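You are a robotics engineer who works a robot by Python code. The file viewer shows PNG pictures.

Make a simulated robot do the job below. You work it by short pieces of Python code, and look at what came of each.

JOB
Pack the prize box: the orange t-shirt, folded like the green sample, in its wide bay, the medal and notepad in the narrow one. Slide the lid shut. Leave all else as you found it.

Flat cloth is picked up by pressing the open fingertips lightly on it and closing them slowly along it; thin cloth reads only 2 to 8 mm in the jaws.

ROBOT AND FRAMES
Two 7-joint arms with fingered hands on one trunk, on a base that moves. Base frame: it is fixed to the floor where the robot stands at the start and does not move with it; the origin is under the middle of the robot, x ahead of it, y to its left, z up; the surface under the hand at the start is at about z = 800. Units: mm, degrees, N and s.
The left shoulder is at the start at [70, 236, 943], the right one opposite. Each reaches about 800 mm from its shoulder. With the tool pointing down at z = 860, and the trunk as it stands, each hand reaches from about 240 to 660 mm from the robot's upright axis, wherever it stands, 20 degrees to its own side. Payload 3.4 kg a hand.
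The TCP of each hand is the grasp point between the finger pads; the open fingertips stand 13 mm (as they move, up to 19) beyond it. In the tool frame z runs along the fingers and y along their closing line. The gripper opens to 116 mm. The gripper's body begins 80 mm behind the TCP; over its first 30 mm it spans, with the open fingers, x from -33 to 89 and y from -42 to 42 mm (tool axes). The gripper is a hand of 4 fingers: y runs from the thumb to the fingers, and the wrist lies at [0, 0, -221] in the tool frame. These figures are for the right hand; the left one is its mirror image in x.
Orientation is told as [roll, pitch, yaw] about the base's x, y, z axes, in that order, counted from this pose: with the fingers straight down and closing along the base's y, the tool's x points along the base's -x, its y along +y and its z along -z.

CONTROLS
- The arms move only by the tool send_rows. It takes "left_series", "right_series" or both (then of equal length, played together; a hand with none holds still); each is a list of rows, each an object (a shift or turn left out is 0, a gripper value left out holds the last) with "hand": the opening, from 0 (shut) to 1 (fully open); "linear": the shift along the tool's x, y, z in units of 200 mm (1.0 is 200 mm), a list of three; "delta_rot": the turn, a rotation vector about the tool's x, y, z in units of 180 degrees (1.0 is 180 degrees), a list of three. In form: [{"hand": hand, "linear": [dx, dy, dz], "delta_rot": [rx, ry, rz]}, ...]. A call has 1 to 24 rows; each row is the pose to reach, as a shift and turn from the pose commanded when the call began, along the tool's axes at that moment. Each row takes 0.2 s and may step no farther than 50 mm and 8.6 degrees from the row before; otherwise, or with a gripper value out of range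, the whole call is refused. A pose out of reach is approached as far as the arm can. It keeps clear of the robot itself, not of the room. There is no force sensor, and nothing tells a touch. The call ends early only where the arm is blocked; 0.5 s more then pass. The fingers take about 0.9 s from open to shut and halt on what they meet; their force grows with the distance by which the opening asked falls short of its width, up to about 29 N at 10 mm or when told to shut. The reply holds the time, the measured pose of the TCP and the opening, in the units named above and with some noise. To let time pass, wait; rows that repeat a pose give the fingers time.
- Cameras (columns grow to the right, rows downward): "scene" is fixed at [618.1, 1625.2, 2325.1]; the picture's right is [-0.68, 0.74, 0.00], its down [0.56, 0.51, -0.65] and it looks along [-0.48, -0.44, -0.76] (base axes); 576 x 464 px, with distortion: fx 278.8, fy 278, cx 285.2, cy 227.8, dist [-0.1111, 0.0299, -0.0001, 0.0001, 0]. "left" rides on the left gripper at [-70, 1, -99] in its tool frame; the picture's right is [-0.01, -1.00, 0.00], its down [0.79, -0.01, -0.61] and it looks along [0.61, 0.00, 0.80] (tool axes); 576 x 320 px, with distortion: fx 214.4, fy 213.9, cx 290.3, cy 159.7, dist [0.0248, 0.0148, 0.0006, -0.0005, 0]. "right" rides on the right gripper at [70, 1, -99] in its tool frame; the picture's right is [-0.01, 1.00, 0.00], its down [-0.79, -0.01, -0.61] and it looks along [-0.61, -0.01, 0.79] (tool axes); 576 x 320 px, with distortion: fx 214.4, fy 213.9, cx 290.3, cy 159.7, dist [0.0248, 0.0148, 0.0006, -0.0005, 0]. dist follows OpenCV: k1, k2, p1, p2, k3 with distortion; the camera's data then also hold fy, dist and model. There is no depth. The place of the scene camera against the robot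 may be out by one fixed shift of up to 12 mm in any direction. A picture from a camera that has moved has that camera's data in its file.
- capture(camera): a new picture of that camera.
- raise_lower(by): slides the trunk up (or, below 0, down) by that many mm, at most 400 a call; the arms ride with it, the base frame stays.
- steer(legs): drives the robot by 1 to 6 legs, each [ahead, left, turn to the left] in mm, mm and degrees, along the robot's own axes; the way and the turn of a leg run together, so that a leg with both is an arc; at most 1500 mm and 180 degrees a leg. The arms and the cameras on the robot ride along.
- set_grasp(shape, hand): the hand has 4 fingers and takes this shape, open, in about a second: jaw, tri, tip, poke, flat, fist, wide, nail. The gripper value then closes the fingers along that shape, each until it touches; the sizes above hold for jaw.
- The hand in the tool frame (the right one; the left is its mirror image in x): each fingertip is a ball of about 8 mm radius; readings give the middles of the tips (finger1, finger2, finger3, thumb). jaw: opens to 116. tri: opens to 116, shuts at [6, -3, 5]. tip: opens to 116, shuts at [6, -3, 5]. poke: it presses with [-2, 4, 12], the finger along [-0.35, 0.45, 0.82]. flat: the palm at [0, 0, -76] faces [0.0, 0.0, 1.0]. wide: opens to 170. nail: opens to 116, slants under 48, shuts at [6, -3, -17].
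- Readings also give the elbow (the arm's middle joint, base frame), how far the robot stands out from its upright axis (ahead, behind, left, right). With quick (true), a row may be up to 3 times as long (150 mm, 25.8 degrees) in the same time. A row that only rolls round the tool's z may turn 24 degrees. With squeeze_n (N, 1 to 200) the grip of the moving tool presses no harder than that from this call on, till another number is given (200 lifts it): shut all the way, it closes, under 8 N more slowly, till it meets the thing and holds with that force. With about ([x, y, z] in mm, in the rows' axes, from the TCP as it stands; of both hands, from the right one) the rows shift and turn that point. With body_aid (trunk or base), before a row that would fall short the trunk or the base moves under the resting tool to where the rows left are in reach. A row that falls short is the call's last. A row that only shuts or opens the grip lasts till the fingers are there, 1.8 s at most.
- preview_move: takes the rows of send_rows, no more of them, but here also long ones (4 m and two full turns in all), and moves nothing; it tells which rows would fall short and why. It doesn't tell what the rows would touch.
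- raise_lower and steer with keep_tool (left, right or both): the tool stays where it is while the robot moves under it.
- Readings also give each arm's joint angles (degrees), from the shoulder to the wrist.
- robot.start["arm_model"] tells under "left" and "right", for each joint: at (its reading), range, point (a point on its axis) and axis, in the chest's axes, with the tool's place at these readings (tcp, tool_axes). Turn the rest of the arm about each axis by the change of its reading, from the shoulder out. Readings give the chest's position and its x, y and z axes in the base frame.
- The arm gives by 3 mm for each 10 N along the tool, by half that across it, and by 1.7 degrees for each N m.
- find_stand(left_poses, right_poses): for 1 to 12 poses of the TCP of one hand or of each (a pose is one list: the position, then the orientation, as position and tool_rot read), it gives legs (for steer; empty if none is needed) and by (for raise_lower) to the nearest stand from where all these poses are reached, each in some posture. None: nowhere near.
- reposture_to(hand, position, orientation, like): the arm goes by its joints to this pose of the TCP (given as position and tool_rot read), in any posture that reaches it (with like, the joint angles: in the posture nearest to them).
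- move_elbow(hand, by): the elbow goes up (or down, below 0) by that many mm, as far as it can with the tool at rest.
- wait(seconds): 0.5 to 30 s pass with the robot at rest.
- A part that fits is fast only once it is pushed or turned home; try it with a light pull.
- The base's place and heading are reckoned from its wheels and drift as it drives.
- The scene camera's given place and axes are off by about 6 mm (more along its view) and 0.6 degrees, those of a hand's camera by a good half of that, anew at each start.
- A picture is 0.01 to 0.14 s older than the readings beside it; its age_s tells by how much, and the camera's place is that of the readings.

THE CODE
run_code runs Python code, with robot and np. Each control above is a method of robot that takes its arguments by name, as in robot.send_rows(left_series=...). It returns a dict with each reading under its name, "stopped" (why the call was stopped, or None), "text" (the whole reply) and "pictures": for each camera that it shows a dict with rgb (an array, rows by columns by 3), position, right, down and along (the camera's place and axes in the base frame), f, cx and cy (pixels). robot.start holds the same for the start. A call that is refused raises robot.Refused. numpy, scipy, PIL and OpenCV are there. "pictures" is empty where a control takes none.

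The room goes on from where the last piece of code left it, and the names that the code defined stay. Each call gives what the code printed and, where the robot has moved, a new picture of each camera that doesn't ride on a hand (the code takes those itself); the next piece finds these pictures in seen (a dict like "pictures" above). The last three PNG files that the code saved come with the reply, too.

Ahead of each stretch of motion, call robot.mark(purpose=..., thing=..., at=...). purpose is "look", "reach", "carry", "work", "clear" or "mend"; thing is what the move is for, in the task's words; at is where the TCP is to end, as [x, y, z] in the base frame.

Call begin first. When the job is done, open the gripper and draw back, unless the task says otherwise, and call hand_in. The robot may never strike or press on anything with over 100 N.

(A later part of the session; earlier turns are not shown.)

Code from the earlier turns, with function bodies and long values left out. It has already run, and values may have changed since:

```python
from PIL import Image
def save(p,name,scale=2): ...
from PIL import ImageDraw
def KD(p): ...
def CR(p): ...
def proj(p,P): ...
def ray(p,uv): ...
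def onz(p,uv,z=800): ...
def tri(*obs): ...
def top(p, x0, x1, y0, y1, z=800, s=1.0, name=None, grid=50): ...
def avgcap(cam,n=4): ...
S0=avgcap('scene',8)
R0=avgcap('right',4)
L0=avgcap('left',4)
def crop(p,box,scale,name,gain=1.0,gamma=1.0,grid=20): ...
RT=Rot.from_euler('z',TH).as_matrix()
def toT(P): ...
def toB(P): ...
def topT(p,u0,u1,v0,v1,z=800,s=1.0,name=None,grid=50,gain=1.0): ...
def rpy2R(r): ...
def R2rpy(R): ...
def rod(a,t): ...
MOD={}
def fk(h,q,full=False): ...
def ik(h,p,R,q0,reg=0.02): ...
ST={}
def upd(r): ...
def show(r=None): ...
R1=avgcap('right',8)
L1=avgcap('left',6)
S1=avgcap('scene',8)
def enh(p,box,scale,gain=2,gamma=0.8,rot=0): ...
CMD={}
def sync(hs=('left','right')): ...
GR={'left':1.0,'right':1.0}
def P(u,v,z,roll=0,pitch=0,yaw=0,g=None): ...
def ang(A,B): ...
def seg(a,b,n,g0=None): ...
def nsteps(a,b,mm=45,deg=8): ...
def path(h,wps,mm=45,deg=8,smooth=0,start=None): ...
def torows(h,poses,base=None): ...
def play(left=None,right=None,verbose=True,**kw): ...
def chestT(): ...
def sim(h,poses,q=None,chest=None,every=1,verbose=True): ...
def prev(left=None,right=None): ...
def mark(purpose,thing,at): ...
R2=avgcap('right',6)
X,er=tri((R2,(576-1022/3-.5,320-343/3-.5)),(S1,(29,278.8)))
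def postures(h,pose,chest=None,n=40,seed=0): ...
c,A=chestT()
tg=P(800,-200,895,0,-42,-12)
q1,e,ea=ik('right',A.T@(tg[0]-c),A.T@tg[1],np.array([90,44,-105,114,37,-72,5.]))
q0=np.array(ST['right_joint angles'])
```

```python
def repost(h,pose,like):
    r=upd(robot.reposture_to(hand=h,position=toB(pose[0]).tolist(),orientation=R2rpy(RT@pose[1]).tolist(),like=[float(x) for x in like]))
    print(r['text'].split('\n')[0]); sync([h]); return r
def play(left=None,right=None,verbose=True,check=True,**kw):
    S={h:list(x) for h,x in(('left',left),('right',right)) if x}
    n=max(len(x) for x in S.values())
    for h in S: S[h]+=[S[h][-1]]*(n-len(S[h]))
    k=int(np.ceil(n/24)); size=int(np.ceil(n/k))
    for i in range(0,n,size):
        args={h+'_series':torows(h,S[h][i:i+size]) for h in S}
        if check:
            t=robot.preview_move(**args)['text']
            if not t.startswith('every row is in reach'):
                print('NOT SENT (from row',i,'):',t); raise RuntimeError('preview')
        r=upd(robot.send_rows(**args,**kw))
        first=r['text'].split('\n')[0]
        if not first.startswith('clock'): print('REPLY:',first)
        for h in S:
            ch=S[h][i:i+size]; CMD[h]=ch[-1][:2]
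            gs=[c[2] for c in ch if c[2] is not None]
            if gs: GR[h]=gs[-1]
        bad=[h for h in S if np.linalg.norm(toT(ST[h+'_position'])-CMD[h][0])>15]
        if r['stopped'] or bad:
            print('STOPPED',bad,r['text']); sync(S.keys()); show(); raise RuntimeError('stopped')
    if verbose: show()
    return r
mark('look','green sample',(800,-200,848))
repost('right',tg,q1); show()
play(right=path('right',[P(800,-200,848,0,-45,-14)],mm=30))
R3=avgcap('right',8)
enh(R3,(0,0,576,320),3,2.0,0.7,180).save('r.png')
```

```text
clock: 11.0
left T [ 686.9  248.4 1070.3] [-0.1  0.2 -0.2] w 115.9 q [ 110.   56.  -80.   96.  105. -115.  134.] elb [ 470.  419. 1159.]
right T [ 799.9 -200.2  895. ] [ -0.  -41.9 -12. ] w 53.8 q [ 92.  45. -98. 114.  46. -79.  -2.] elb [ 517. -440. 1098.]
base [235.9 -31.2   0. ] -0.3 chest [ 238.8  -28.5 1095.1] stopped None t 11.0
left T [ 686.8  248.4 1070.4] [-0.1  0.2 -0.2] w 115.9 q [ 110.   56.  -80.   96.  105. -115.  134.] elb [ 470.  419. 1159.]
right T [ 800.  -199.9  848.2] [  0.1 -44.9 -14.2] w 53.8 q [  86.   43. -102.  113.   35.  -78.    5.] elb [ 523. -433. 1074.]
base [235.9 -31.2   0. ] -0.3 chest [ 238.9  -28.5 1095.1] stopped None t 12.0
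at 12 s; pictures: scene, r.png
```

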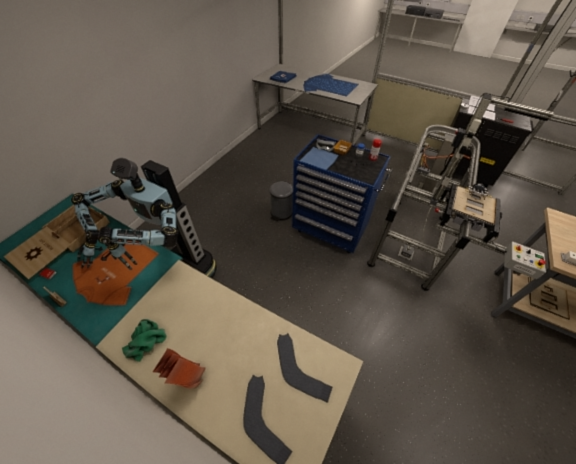

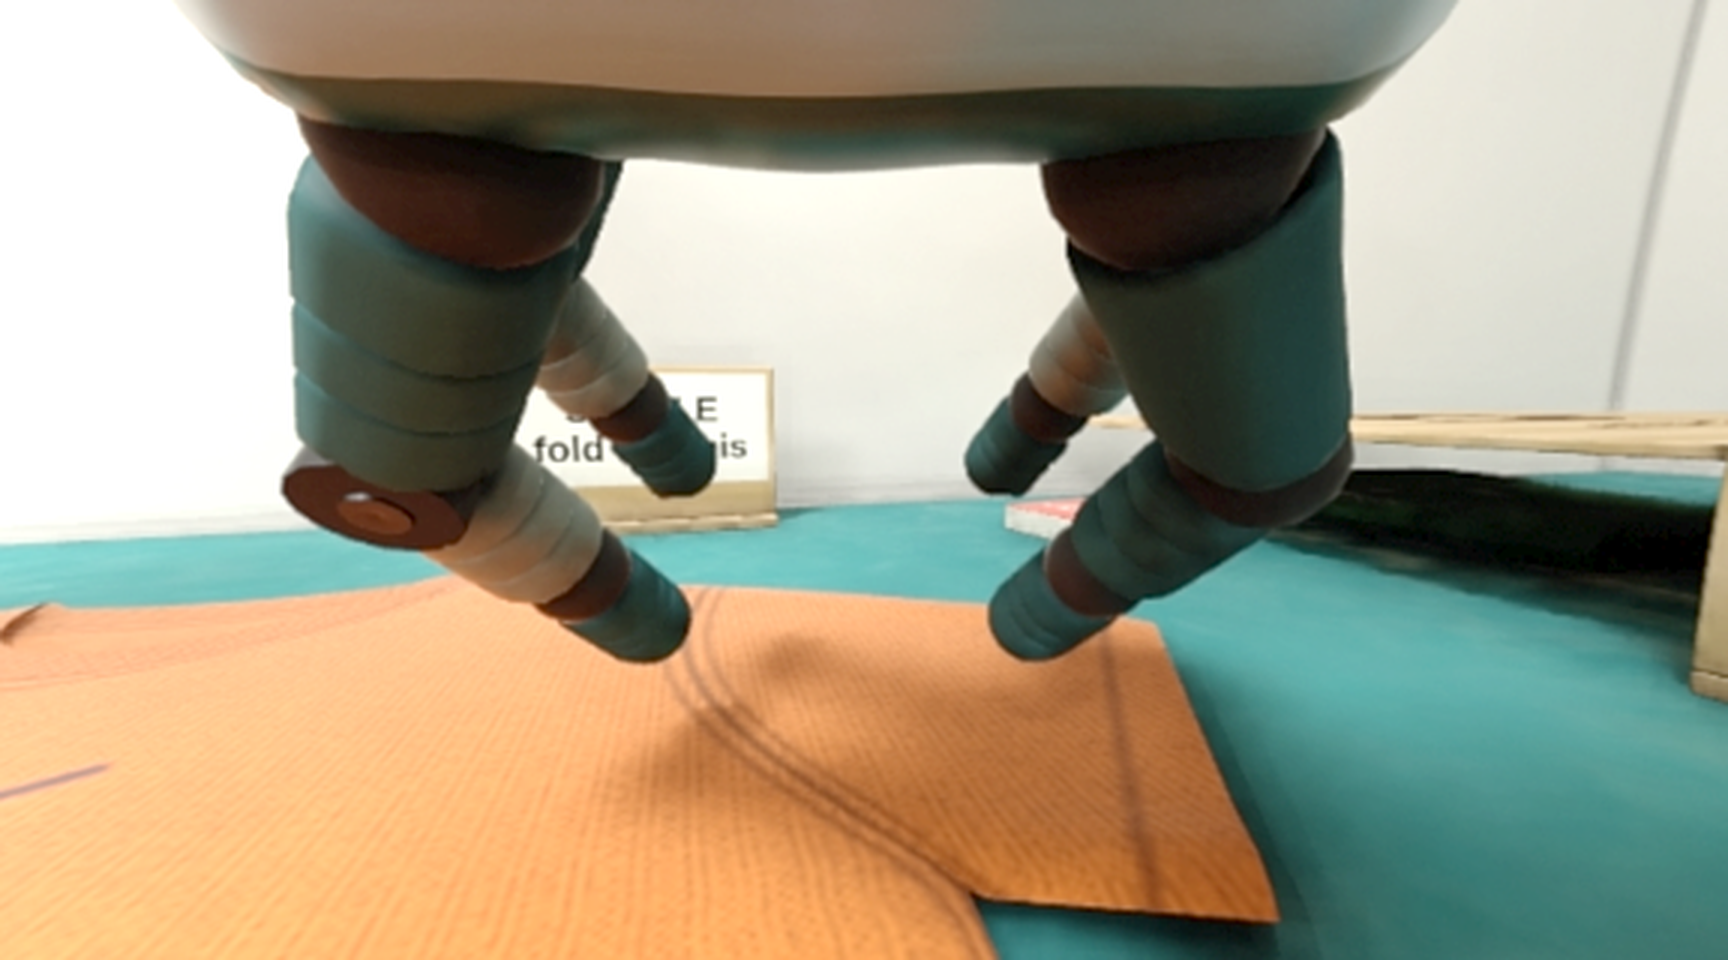

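```python
ps=[robot.capture(camera='right')['pictures']['right'] for _ in range(40)]
a=np.mean([q['rgb'].astype(float) for q in ps],0)
b=a[95:195,0:170][::-1,::-1]
im=np.clip(b/50,0,1)**0.6
Image.fromarray((im*255).astype(np.uint8)).resize((1700,1000),Image.BICUBIC).save('r.png')
print(toT(R3['position']))
```

```text
[ 684.9197482  -170.51193075  868.6       ]
at 12 s; pictures: r.png
```

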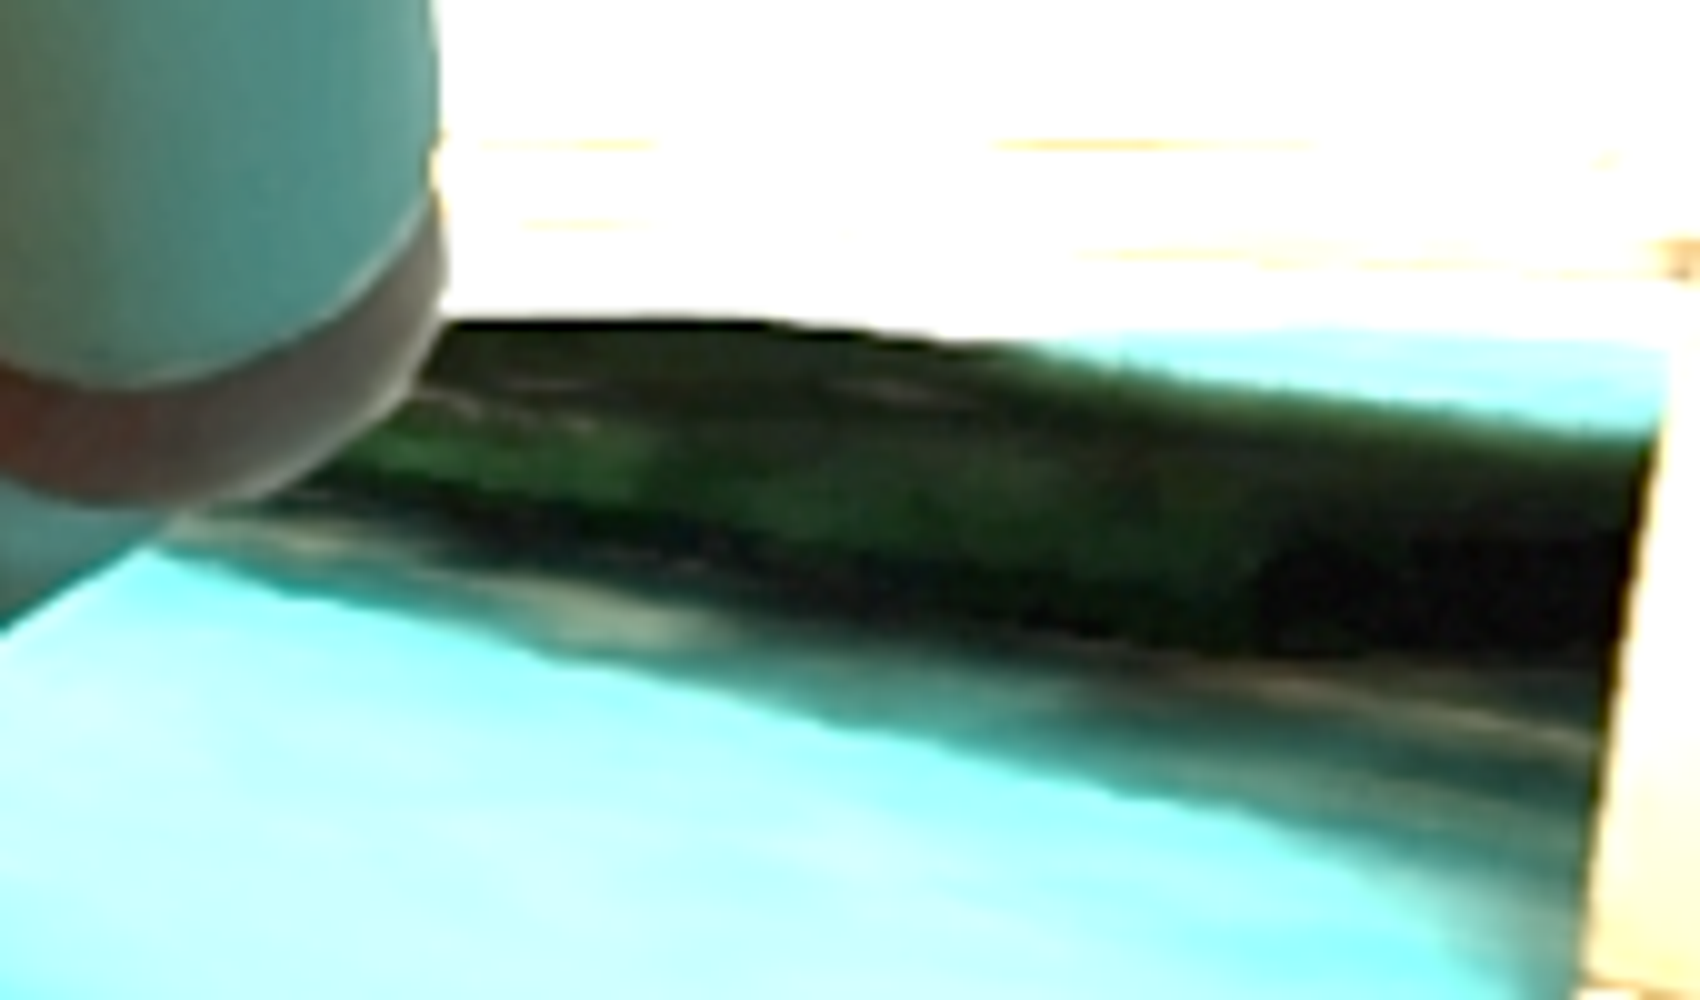

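```python
enh(R1,(0,95,80,130),16,2.2,0.8).save('r.png')
for nm,uv in dict(nl=(60,107.8),fl=(64,113),nr=(21,107),lidnearL=(125,103.5),lidnearR=(0,102),lidfarR=(59,209.5),lidR=(0,158.5)).items():
    print(nm,toT(onz(R1,uv,851)).round(1))
for z in(865,870,875,880):
    print(z,[toT(onz(R1,uv,z))[0].round() for uv in[(50,113),(54,118.5),(7.5,112.5),(13.5,118)]])
topT(S0,400,1100,-800,-350,z=851,s=1.6,name='s.png',gain=1.8)
topT(R0,400,850,-800,-350,z=851,s=2.2,name='r0.png',gain=1.8)
```

```text
nl [[ 759.3 -545.6  851. ]]
fl [[ 770.4 -545.5  851. ]]
nr [[ 759.2 -613.7  851. ]]
lidnearL [[ 748.6 -417.7  851. ]]
lidnearR [[ 750. -641.  851.]]
lidfarR [[1065.4 -742.   851. ]]
lidR [[ 884.7 -747.3  851. ]]
865 [array([ 764., -555.,  865.]), array([ 776., -556.,  865.]), array([ 765., -627.,  865.]), array([ 776., -626.,  865.])]
870 [array([ 762., -549.,  870.]), array([ 774., -550.,  870.]), array([ 763., -620.,  870.]), array([ 774., -619.,  870.])]
875 [array([ 760., -543.,  875.]), array([ 771., -544.,  875.]), array([ 760., -613.,  875.]), array([ 771., -612.,  875.])]
880 [array([ 757., -538.,  880.]), array([ 769., -538.,  880.]), array([ 758., -607.,  880.]), array([ 769., -606.,  880.])]
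at 12 s; pictures: r.png, s.png, r0.png
```

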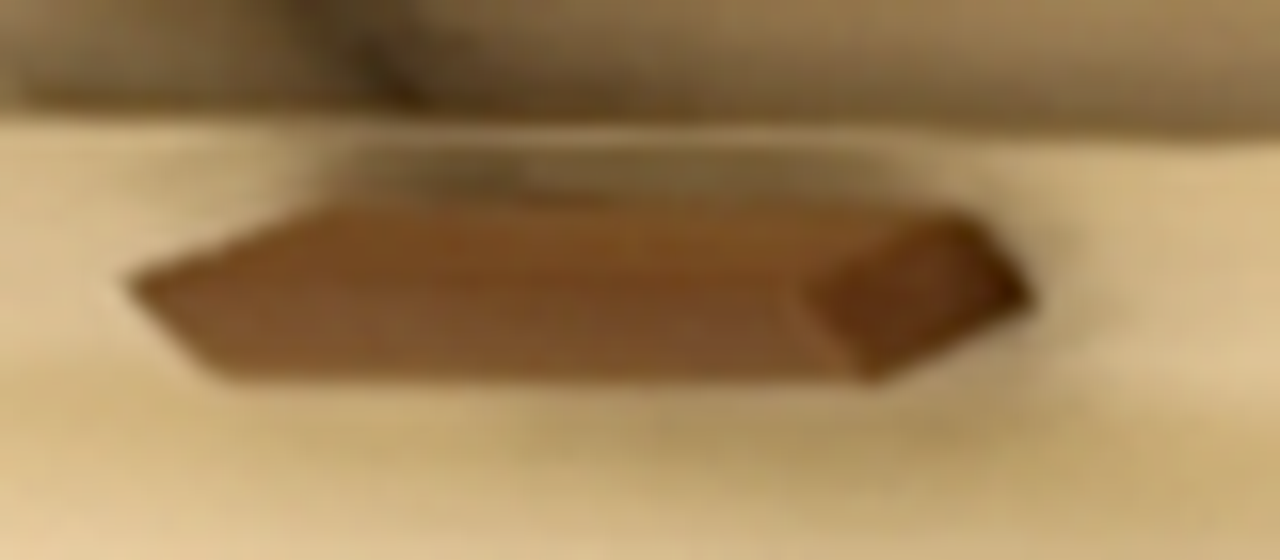

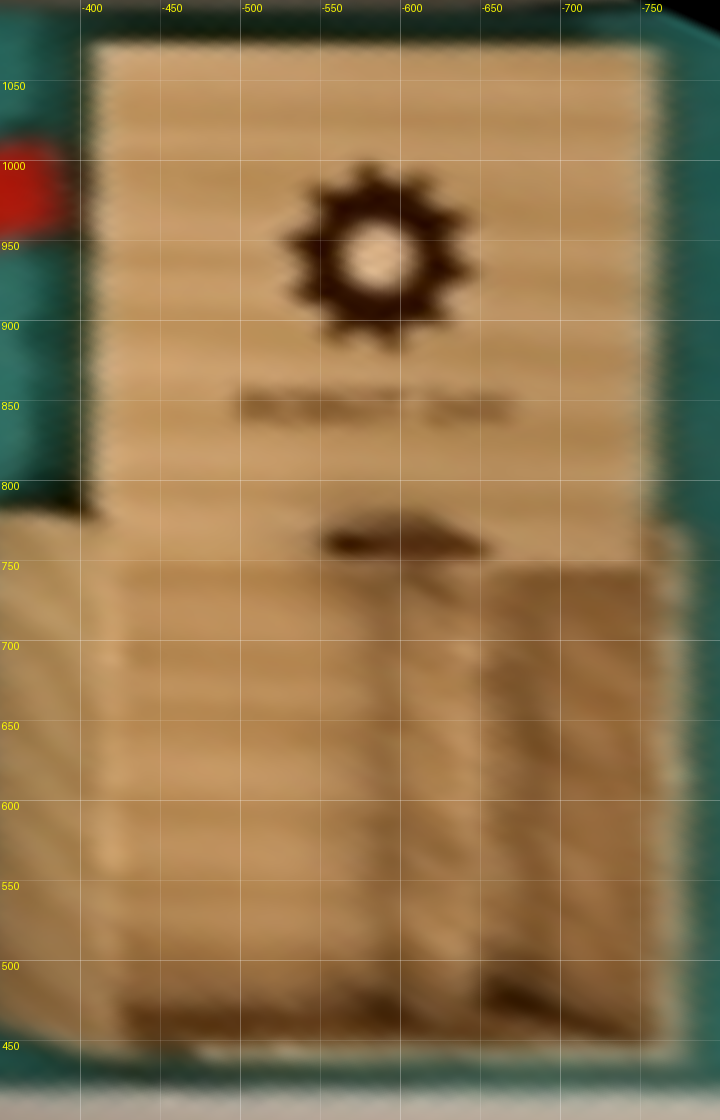

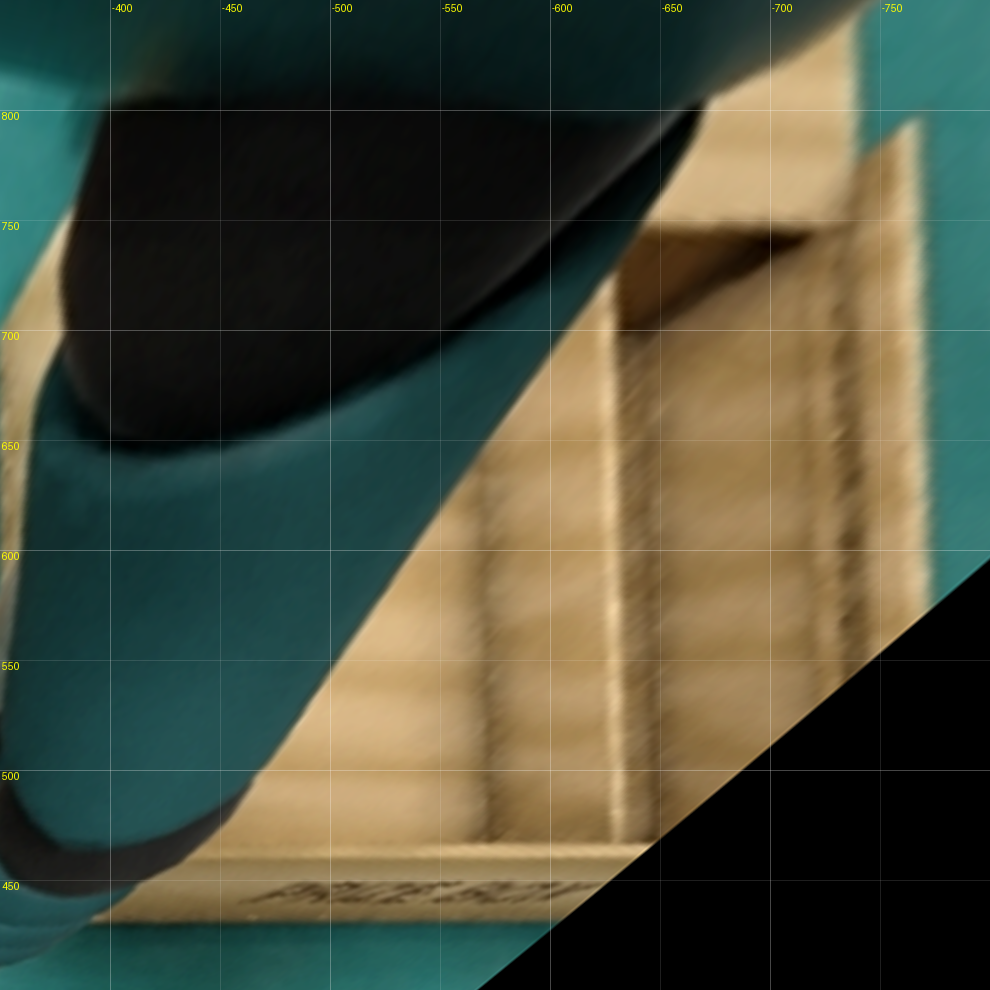

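```python
mark('reach','lid of the prize box',(765,-579,868))
pp=path('right',[P(785,-300,920,0,-28,-38,0.4),P(765,-579,915,0,0,-90,0.4)],mm=45,deg=8,smooth=1)
sim('right',pp,every=4)
play(right=pp)
R4=avgcap('right',4)
enh(R4,(0,0,576,320),3,1.3,0.8,180).save('r.png')
topT(R4,600,900,-780,-450,z=873,s=3,name='r0.png',gain=1.3,grid=20)
```

```text
right 0 [ 796. -225.  866.] [ 88.  46. -99. 112.  43. -81.   4.] 0.0 0.0 elb [ 517. -442. 1083.]
right 4 [ 782. -335.  919.] [ 94.  55. -90. 102.  68. -91.   1.] 0.0 0.0 elb [ 484. -475. 1106.]
right 8 [ 772. -474.  917.] [ 93.  64. -87.  81.  80. -92.  -3.] 0.0 0.0 elb [ 451. -499. 1103.]
right 11 [ 765. -579.  915.] [ 93.  57. -85.  43.  86. -96. -14.] 0.0 0.0 elb [ 479. -479. 1106.]
left T [ 686.7  247.4 1070.7] [ 0.   0.2 -0.2] w 115.9 q [ 110.   56.  -80.   96.  105. -115.  134.] elb [ 470.  418. 1158.]
right T [ 765.  -580.2  914.4] [ -0.2   0.3 -90. ] w 46.8 q [ 93.  57. -84.  44.  85. -97. -14.] elb [ 477. -480. 1104.]
base [235.9 -31.2   0. ] -0.3 chest [ 238.8  -29.6 1092.3] stopped None t 14.9
at 15 s; pictures: scene, r.png, r0.png
```

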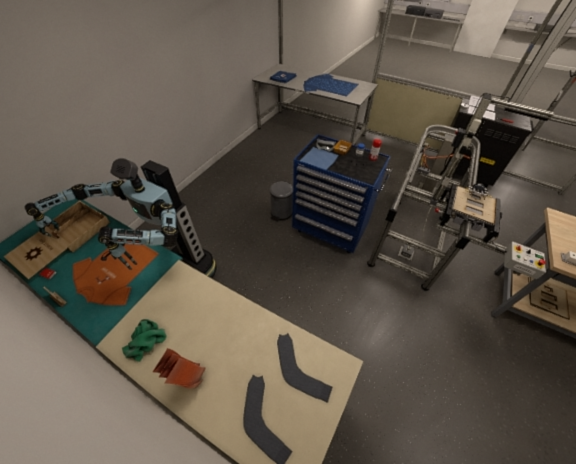

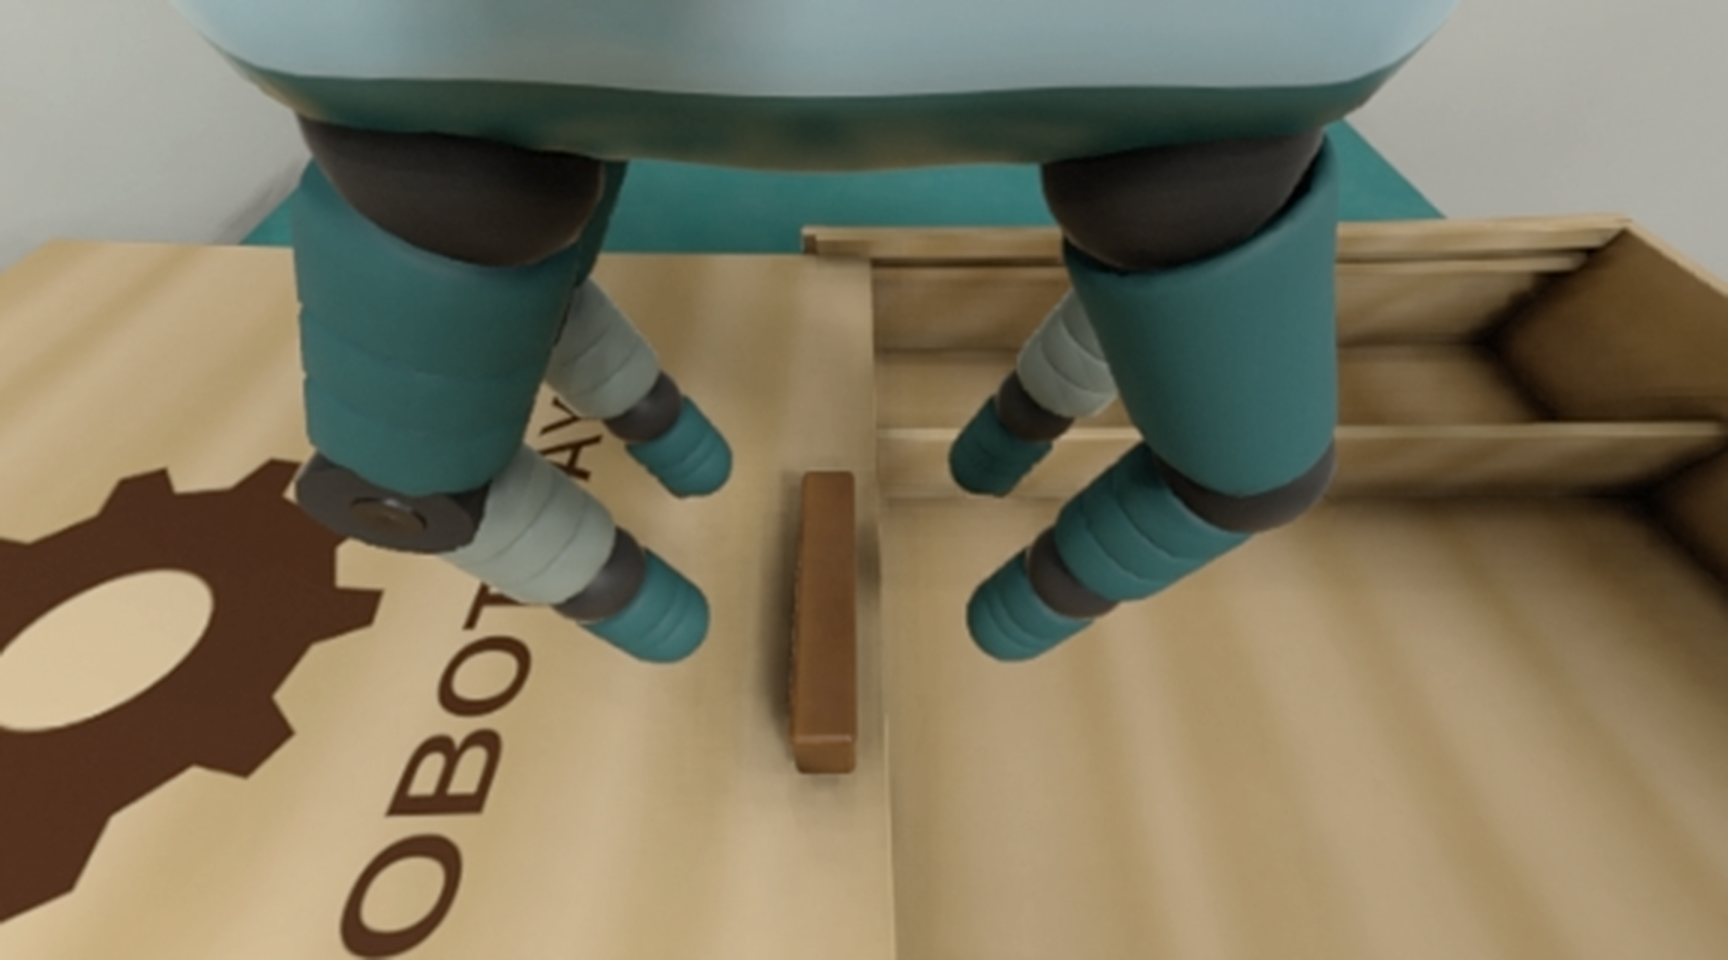

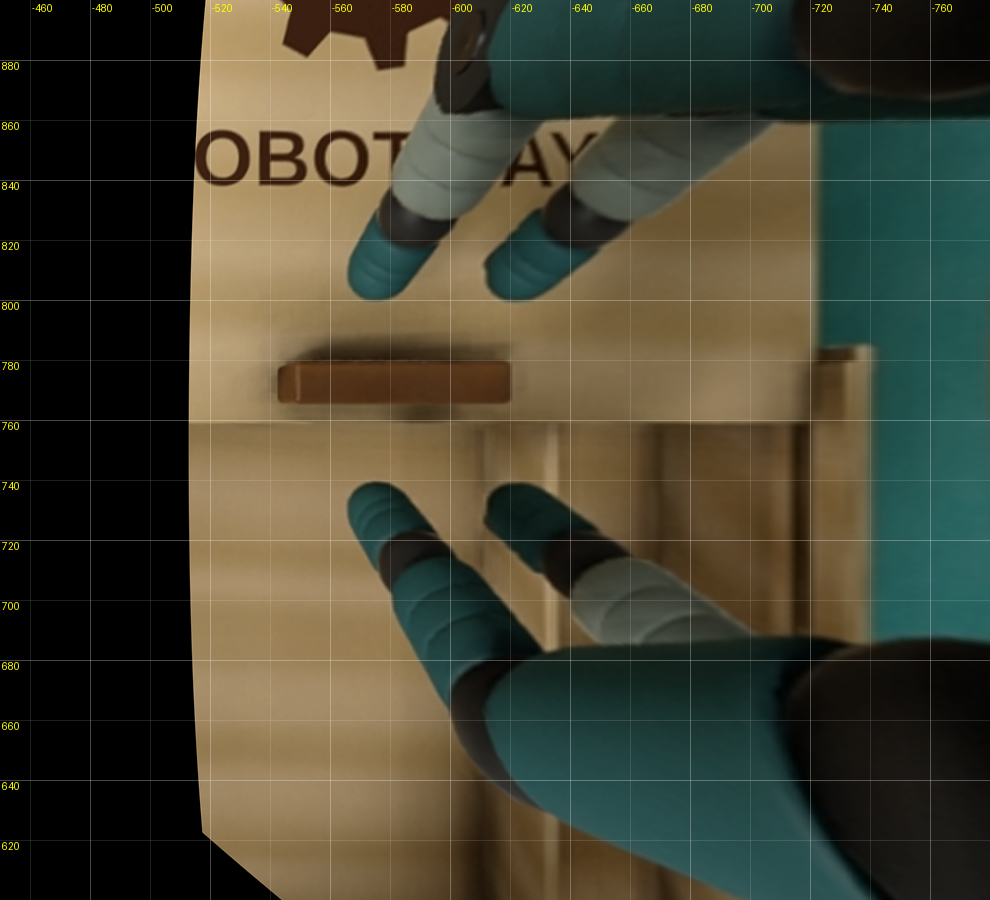

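```python
def toolcam(p,pos,rpy):
    R=rpy2R(rpy); q=dict(p)
    q['position']=R.T@(np.array(p['position'])-np.array(pos))
    for k in('right','down','along'): q[k]=R.T@np.array(p[k])
    return q
def overlay(p,tips,off,box,scale,name,rad=8):
    im=enh(p,box,scale,2.0,0.8); d=ImageDraw.Draw(im)
    q=dict(p); q['position']=p['position']+np.array(off)
    for t in tips:
        t=np.array(t); w=t-q['position']; L=np.linalg.norm(w); w/=L
        a=np.cross(w,[0,1,0]);a/=np.linalg.norm(a);b=np.cross(w,a)
        th=np.linspace(0,2*np.pi,40)[:,None]
        uv=proj(q,t+rad*(np.cos(th)*a+np.sin(th)*b)/np.sqrt(1-(rad/L)**2))
        for x,y in (uv-np.array(box[:2])+.5)*scale: d.ellipse([x-1,y-1,x+1,y+1],fill=(255,0,0))
    im.save(name)
Rt=toolcam(R4,ST['right_position'],ST['right_tool_rot']); print({k:np.round(Rt[k],3) for k in('position','right','down','along')}, ST['right_fingertips'])
overlay(Rt,ST['right_fingertips'],(0,-3.4,0),(210,85,380,185),8,'r.png')
Lt=toolcam(L0,robot.start['left_position'],robot.start['left_tool_rot']); print({k:np.round(Lt[k],3) for k in('position','right','down','along')})
overlay(Lt,robot.start['left_fingertips'],(0,0,0),(130,85,450,185),5,'l.png')
Rt0=toolcam(R0,robot.start['right_position'],robot.start['right_tool_rot'])
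overlay(Rt0,robot.start['right_fingertips'],(0,-3.4,0),(130,85,450,185),5,'r0.png')
```

```text
{'position': array([ 69.711,   1.242, -98.941]), 'right': array([-0.007,  1.   , -0.   ]), 'down': array([-0.794, -0.006, -0.607]), 'along': array([-0.607, -0.004,  0.795])} [[19.0, 30.7, 3.8], [-19.1, 31.7, 4.0], [-18.5, -30.5, 4.4], [19.0, -30.8, 3.7]]
{'position': array([-69.955,   1.627, -98.848]), 'right': array([-0.01 , -1.   ,  0.001]), 'down': array([ 0.795, -0.008, -0.607]), 'along': array([ 0.607, -0.005,  0.795])}
at 15 s; pictures: r.png, l.png, r0.png
```

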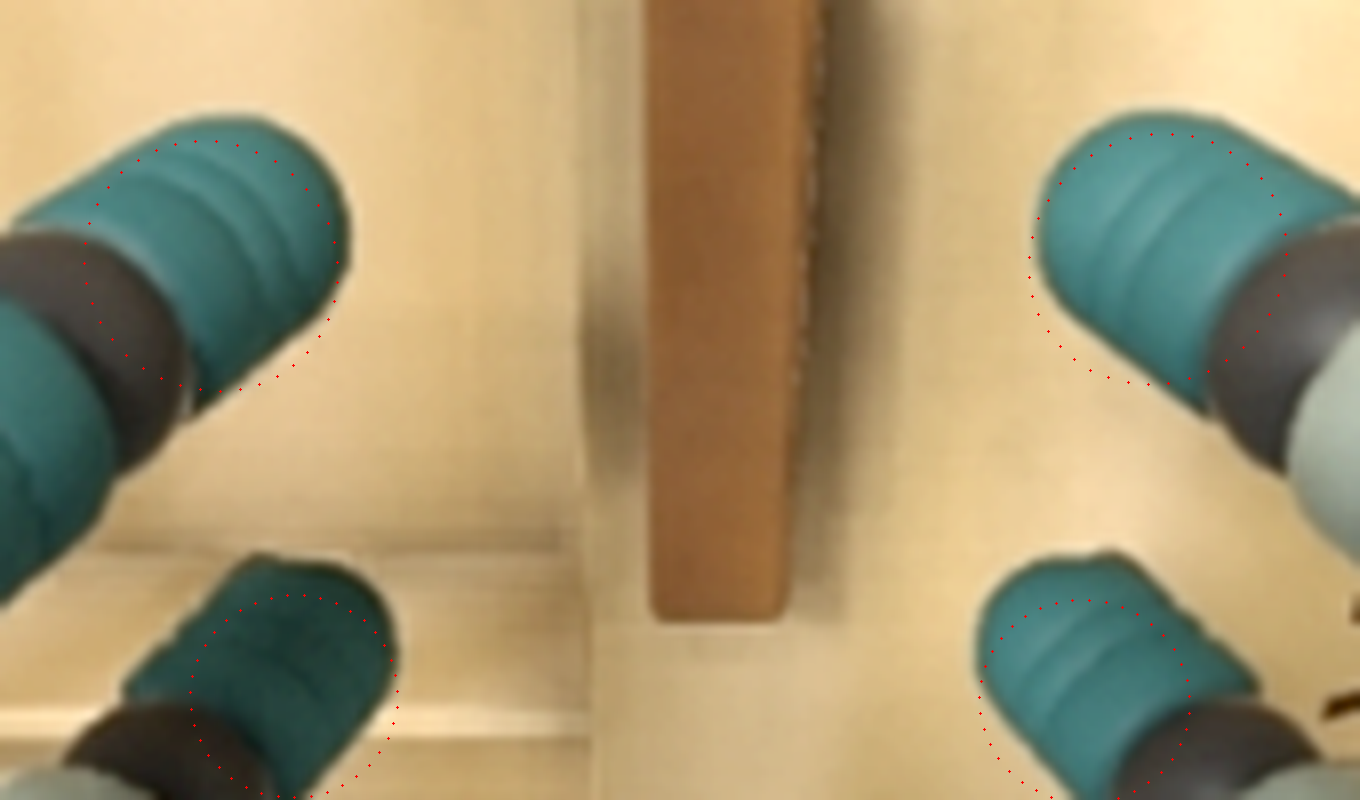

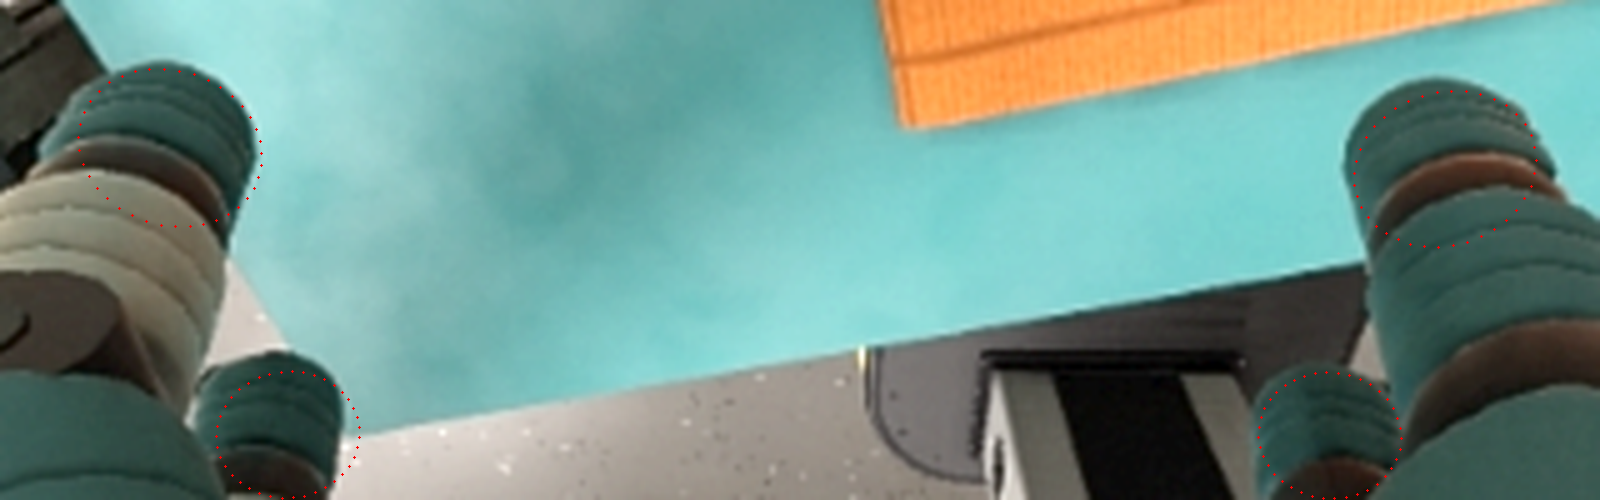

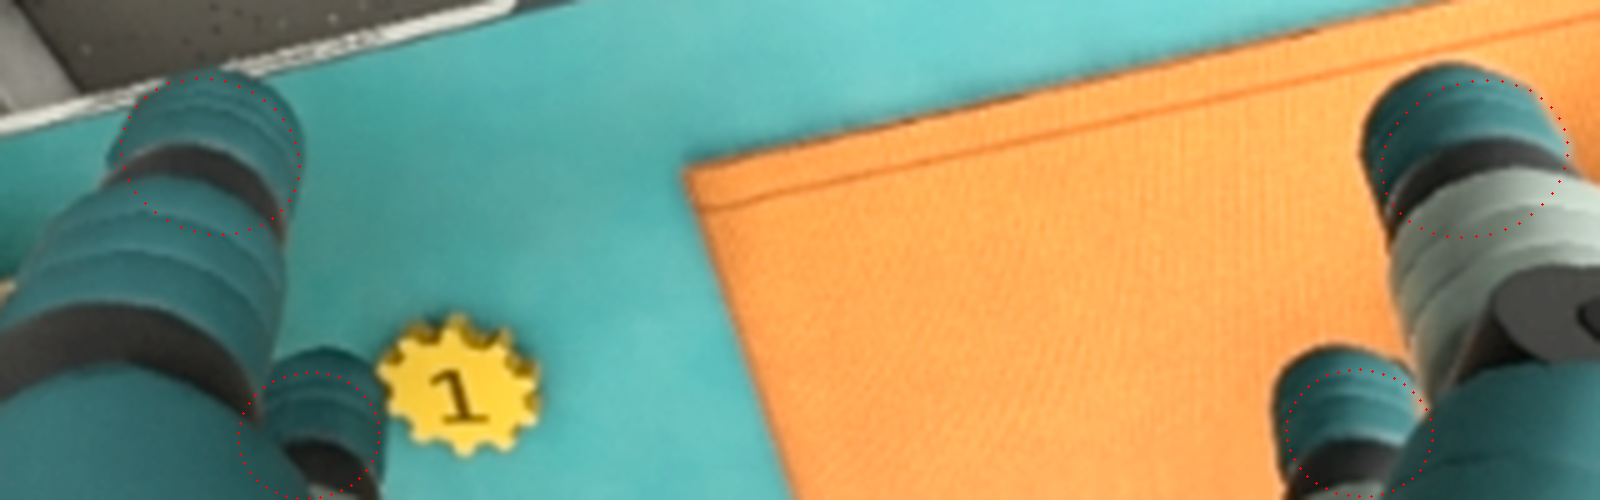

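```python
OFF={'right':(-3.4,1.0),'left':(1.0,0.5)}
def fix(p,h):
    q=dict(p); q['position']=np.array(p['position'])+OFF[h][0]*np.array(p['right'])+OFF[h][1]*np.array(p['down']); return q
def cam(h,n=4): return fix(avgcap(h,n),h) if h in OFF else avgcap(h,n)
R0,R1,R2,R3,R4=[fix(p,'right') for p in(R0,R1,R2,R3,R4)]; L0,L1=[fix(p,'left') for p in(L0,L1)]
def hold(h,g,n=1): return [(CMD[h][0],CMD[h][1],g)]*n
pp=path('right',[P(769,-583,869,0,0,-90,0.3)],mm=18)
pp+=[(pp[-1][0],pp[-1][1],0.0)]
play(right=pp,squeeze_n=15)
print(ST['right_fingertips'])
```

```text
left T [ 686.1  248.6 1070.5] [-0.1  0.2 -0.1] w 115.9 q [ 110.   56.  -80.   96.  105. -115.  134.] elb [ 470.  418. 1158.]
right T [ 770.3 -583.3  872.9] [  0.6  -0.2 -89.8] w 14.8 q [ 87.  56. -83.  42.  86. -91. -15.] elb [ 480. -477. 1087.]
base [235.9 -31.2   0. ] -0.3 chest [ 237.7  -28.4 1092.3] stopped None t 17.3
[[18.6, 8.3, 5.0], [-19.1, 11.5, 4.7], [-18.4, -20.3, 4.9], [19.2, -18.7, 5.4]]
at 17 s; pictures: scene
```

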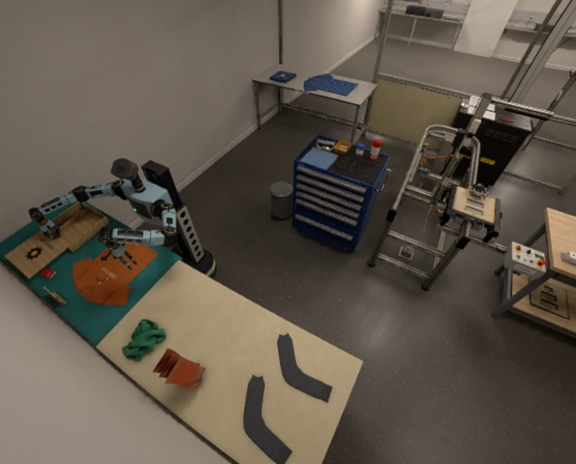

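```python
R5=cam('right')
enh(R5,(0,0,576,320),3,1.3,0.8,180).save('r.png')
def rp(x,y,s=3): return (576-x/s-.5,320-y/s-.5)
# lid far right corner from R4 and R1
print(toT(tri((R4,rp(50,240)),(R1,(59,209.5)))[0]),tri((R4,rp(50,240)),(R1,(59,209.5)))[1])
print(toT(tri((R4,rp(95,652)),(R1,(96.5,175.5)))[0]))
print('handle top',toT(tri((R4,rp(853,472)),(R1,(7.5,112.5)))[0]),toT(tri((R4,rp(855,737)),(R1,(50,113)))[0]),'base',toT(tri((R4,rp(853,772)),(R1,(60,107.8)))[0]))
```

```text
[1057.51041249 -735.13816933  861.86142124] [array([-1.8, -3.1]), array([-1.5,  0.8])]
[ 939.33163689 -576.1906496   858.47779514]
handle top [ 762.68918441 -622.08883211  871.77228716] [ 762.32651548 -550.82555259  871.99757234] base [ 761.71008739 -549.29898046  850.64509655]
at 17 s; pictures: r.png
```

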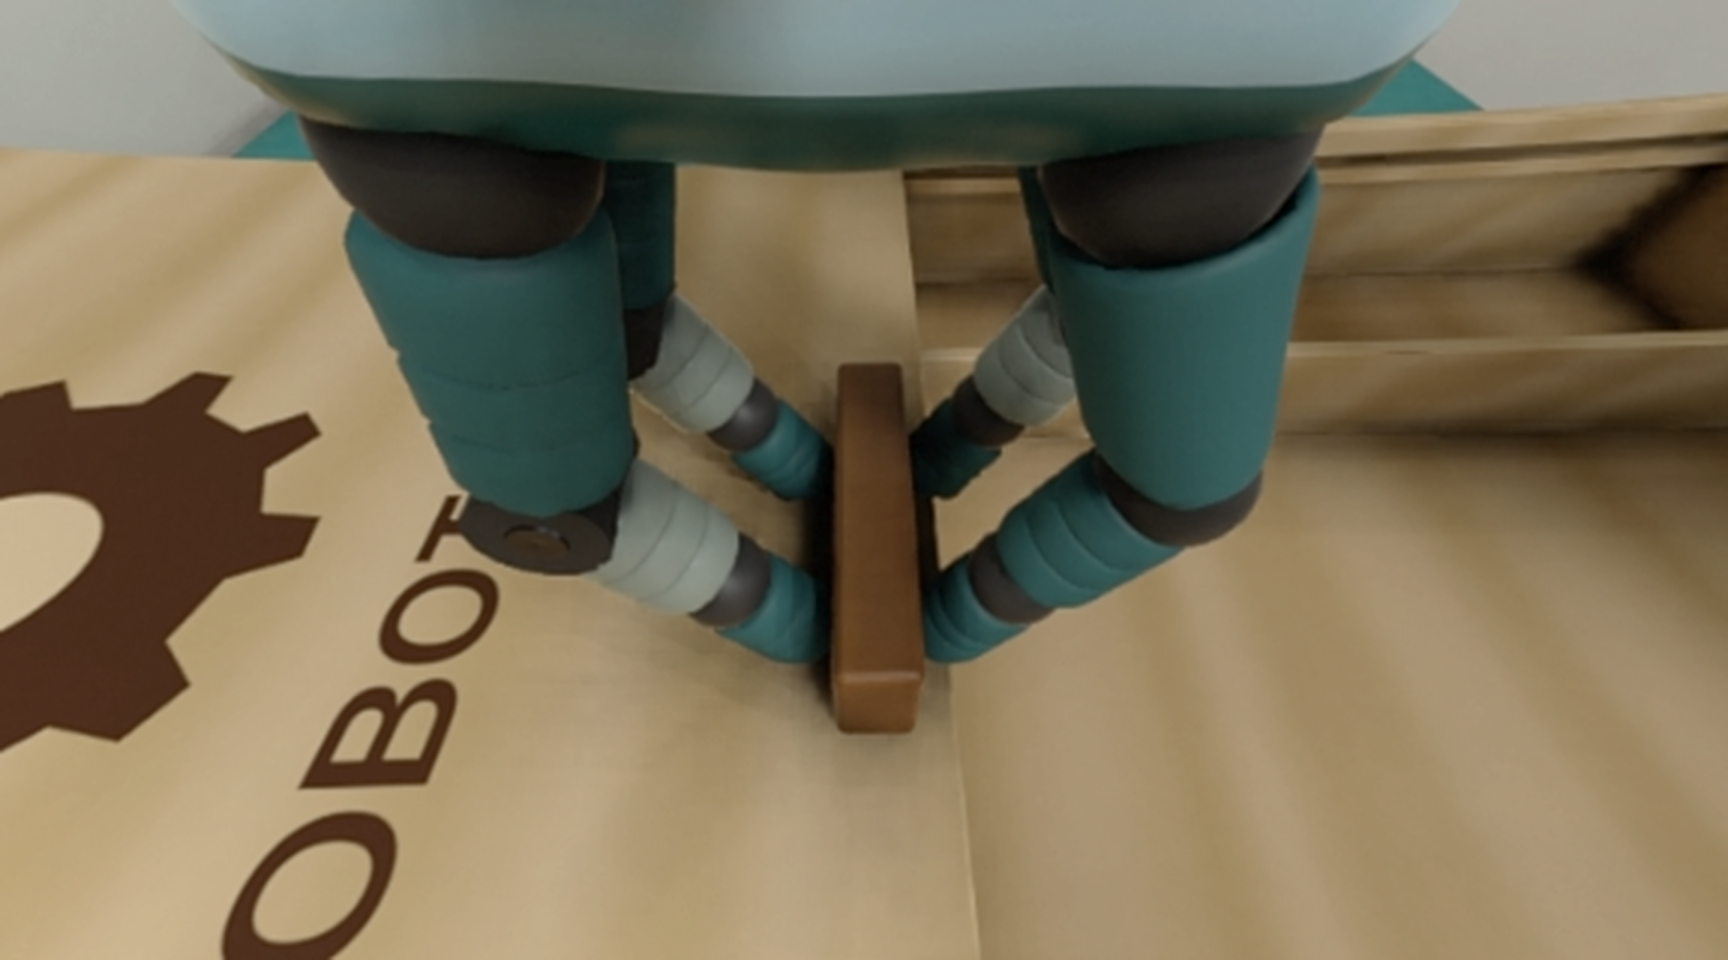

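```python
def vz(*obs):
    A=[];b=[]
    for p,uv in obs:
        d=toT(ray(p,uv)[0]);o=toT(p['position']); A.append([d[2],-d[1]]); b.append(d[2]*o[1]-d[1]*o[2])
    return np.linalg.lstsq(np.array(A),np.array(b),rcond=None)[0].round(1)
print('far top',vz((R4,rp(828,472)),(R5,rp(868,365))),'near top',vz((R4,rp(825,738)),(R5,rp(878,674))),'near base',vz((R4,rp(825,772)),(R5,rp(878,733))))
print('divider top near edge',vz((R4,rp(1500,437)),(R5,rp(1500,353))),'divider foot',vz((R4,rp(1450,497)),(R5,rp(1450,434))))
print('gear tooth',vz((R4,rp(378,593)),(R5,rp(318,519))))
print(toT(R4['position']),toT(R5['position']))
```

```text
far top [-617.1  878.3] near top [-546.6  886.5] near base [-547.1  857.7]
divider top near edge [-666.5  833.4] divider foot [-665.8  797.1]
gear tooth [-593.   857.6]
[ 763.15546858 -511.8059786  1014.31456   ] [ 766.7884897  -514.28423933  972.37396   ]
at 17 s; pictures: none, as the robot has not moved
```

```python
mark('work','lid of the prize box',(520,-583,875))
pp=path('right',[P(760,-583,875,0,0,-90,0)+(1,),P(740,-583,875,0,0,-90,0)+(1,),P(535,-583,875,0,0,-90,0),P(520,-583,875,0,0,-90,0)+(1,)],mm=30)
sim('right',pp,every=5)
play(right=pp); print(ST['right_fingertips'])
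R6=cam('right'); S2=cam('scene',12)
enh(R6,(0,0,576,320),3,1.3,0.8,180).save('r.png')
topT(S2,400,1120,-850,-250,z=815,s=1.6,name='s.png',gain=2)
```

```text
right 0 [ 760. -583.  875.] [ 87.  58. -83.  45.  86. -92. -14.] 0.0 0.0 elb [ 472. -484. 1088.]
right 5 [ 623. -583.  875.] [ 84.  92. -84.  90.  90. -90.  -3.] 0.0 0.0 elb [ 321. -540. 1094.]
right 9 [ 520. -583.  875.] [ 84. 114. -86. 109.  92. -89.  -5.] 0.0 0.0 elb [ 221. -527. 1103.]
left T [ 687.4  246.6 1070.7] [-0.   0.3 -0.1] w 115.9 q [ 110.   56.  -80.   96.  105. -115.  134.] elb [ 471.  417. 1158.]
right T [ 520.7 -584.3  872.7] [  0.2   0.  -89.9] w 13.2 q [ 87. 114. -88. 109.  91. -89.  -5.] elb [ 218. -526. 1098.]
base [235.9 -31.2   0. ] -0.3 chest [ 238.3  -30.6 1092.2] stopped None t 20.1
[[19.9, 7.9, 3.9], [-19.5, 6.5, 4.1], [-19.0, -17.1, 4.1], [19.5, -17.1, 3.3]]
at 20 s; pictures: scene, r.png, s.png
```

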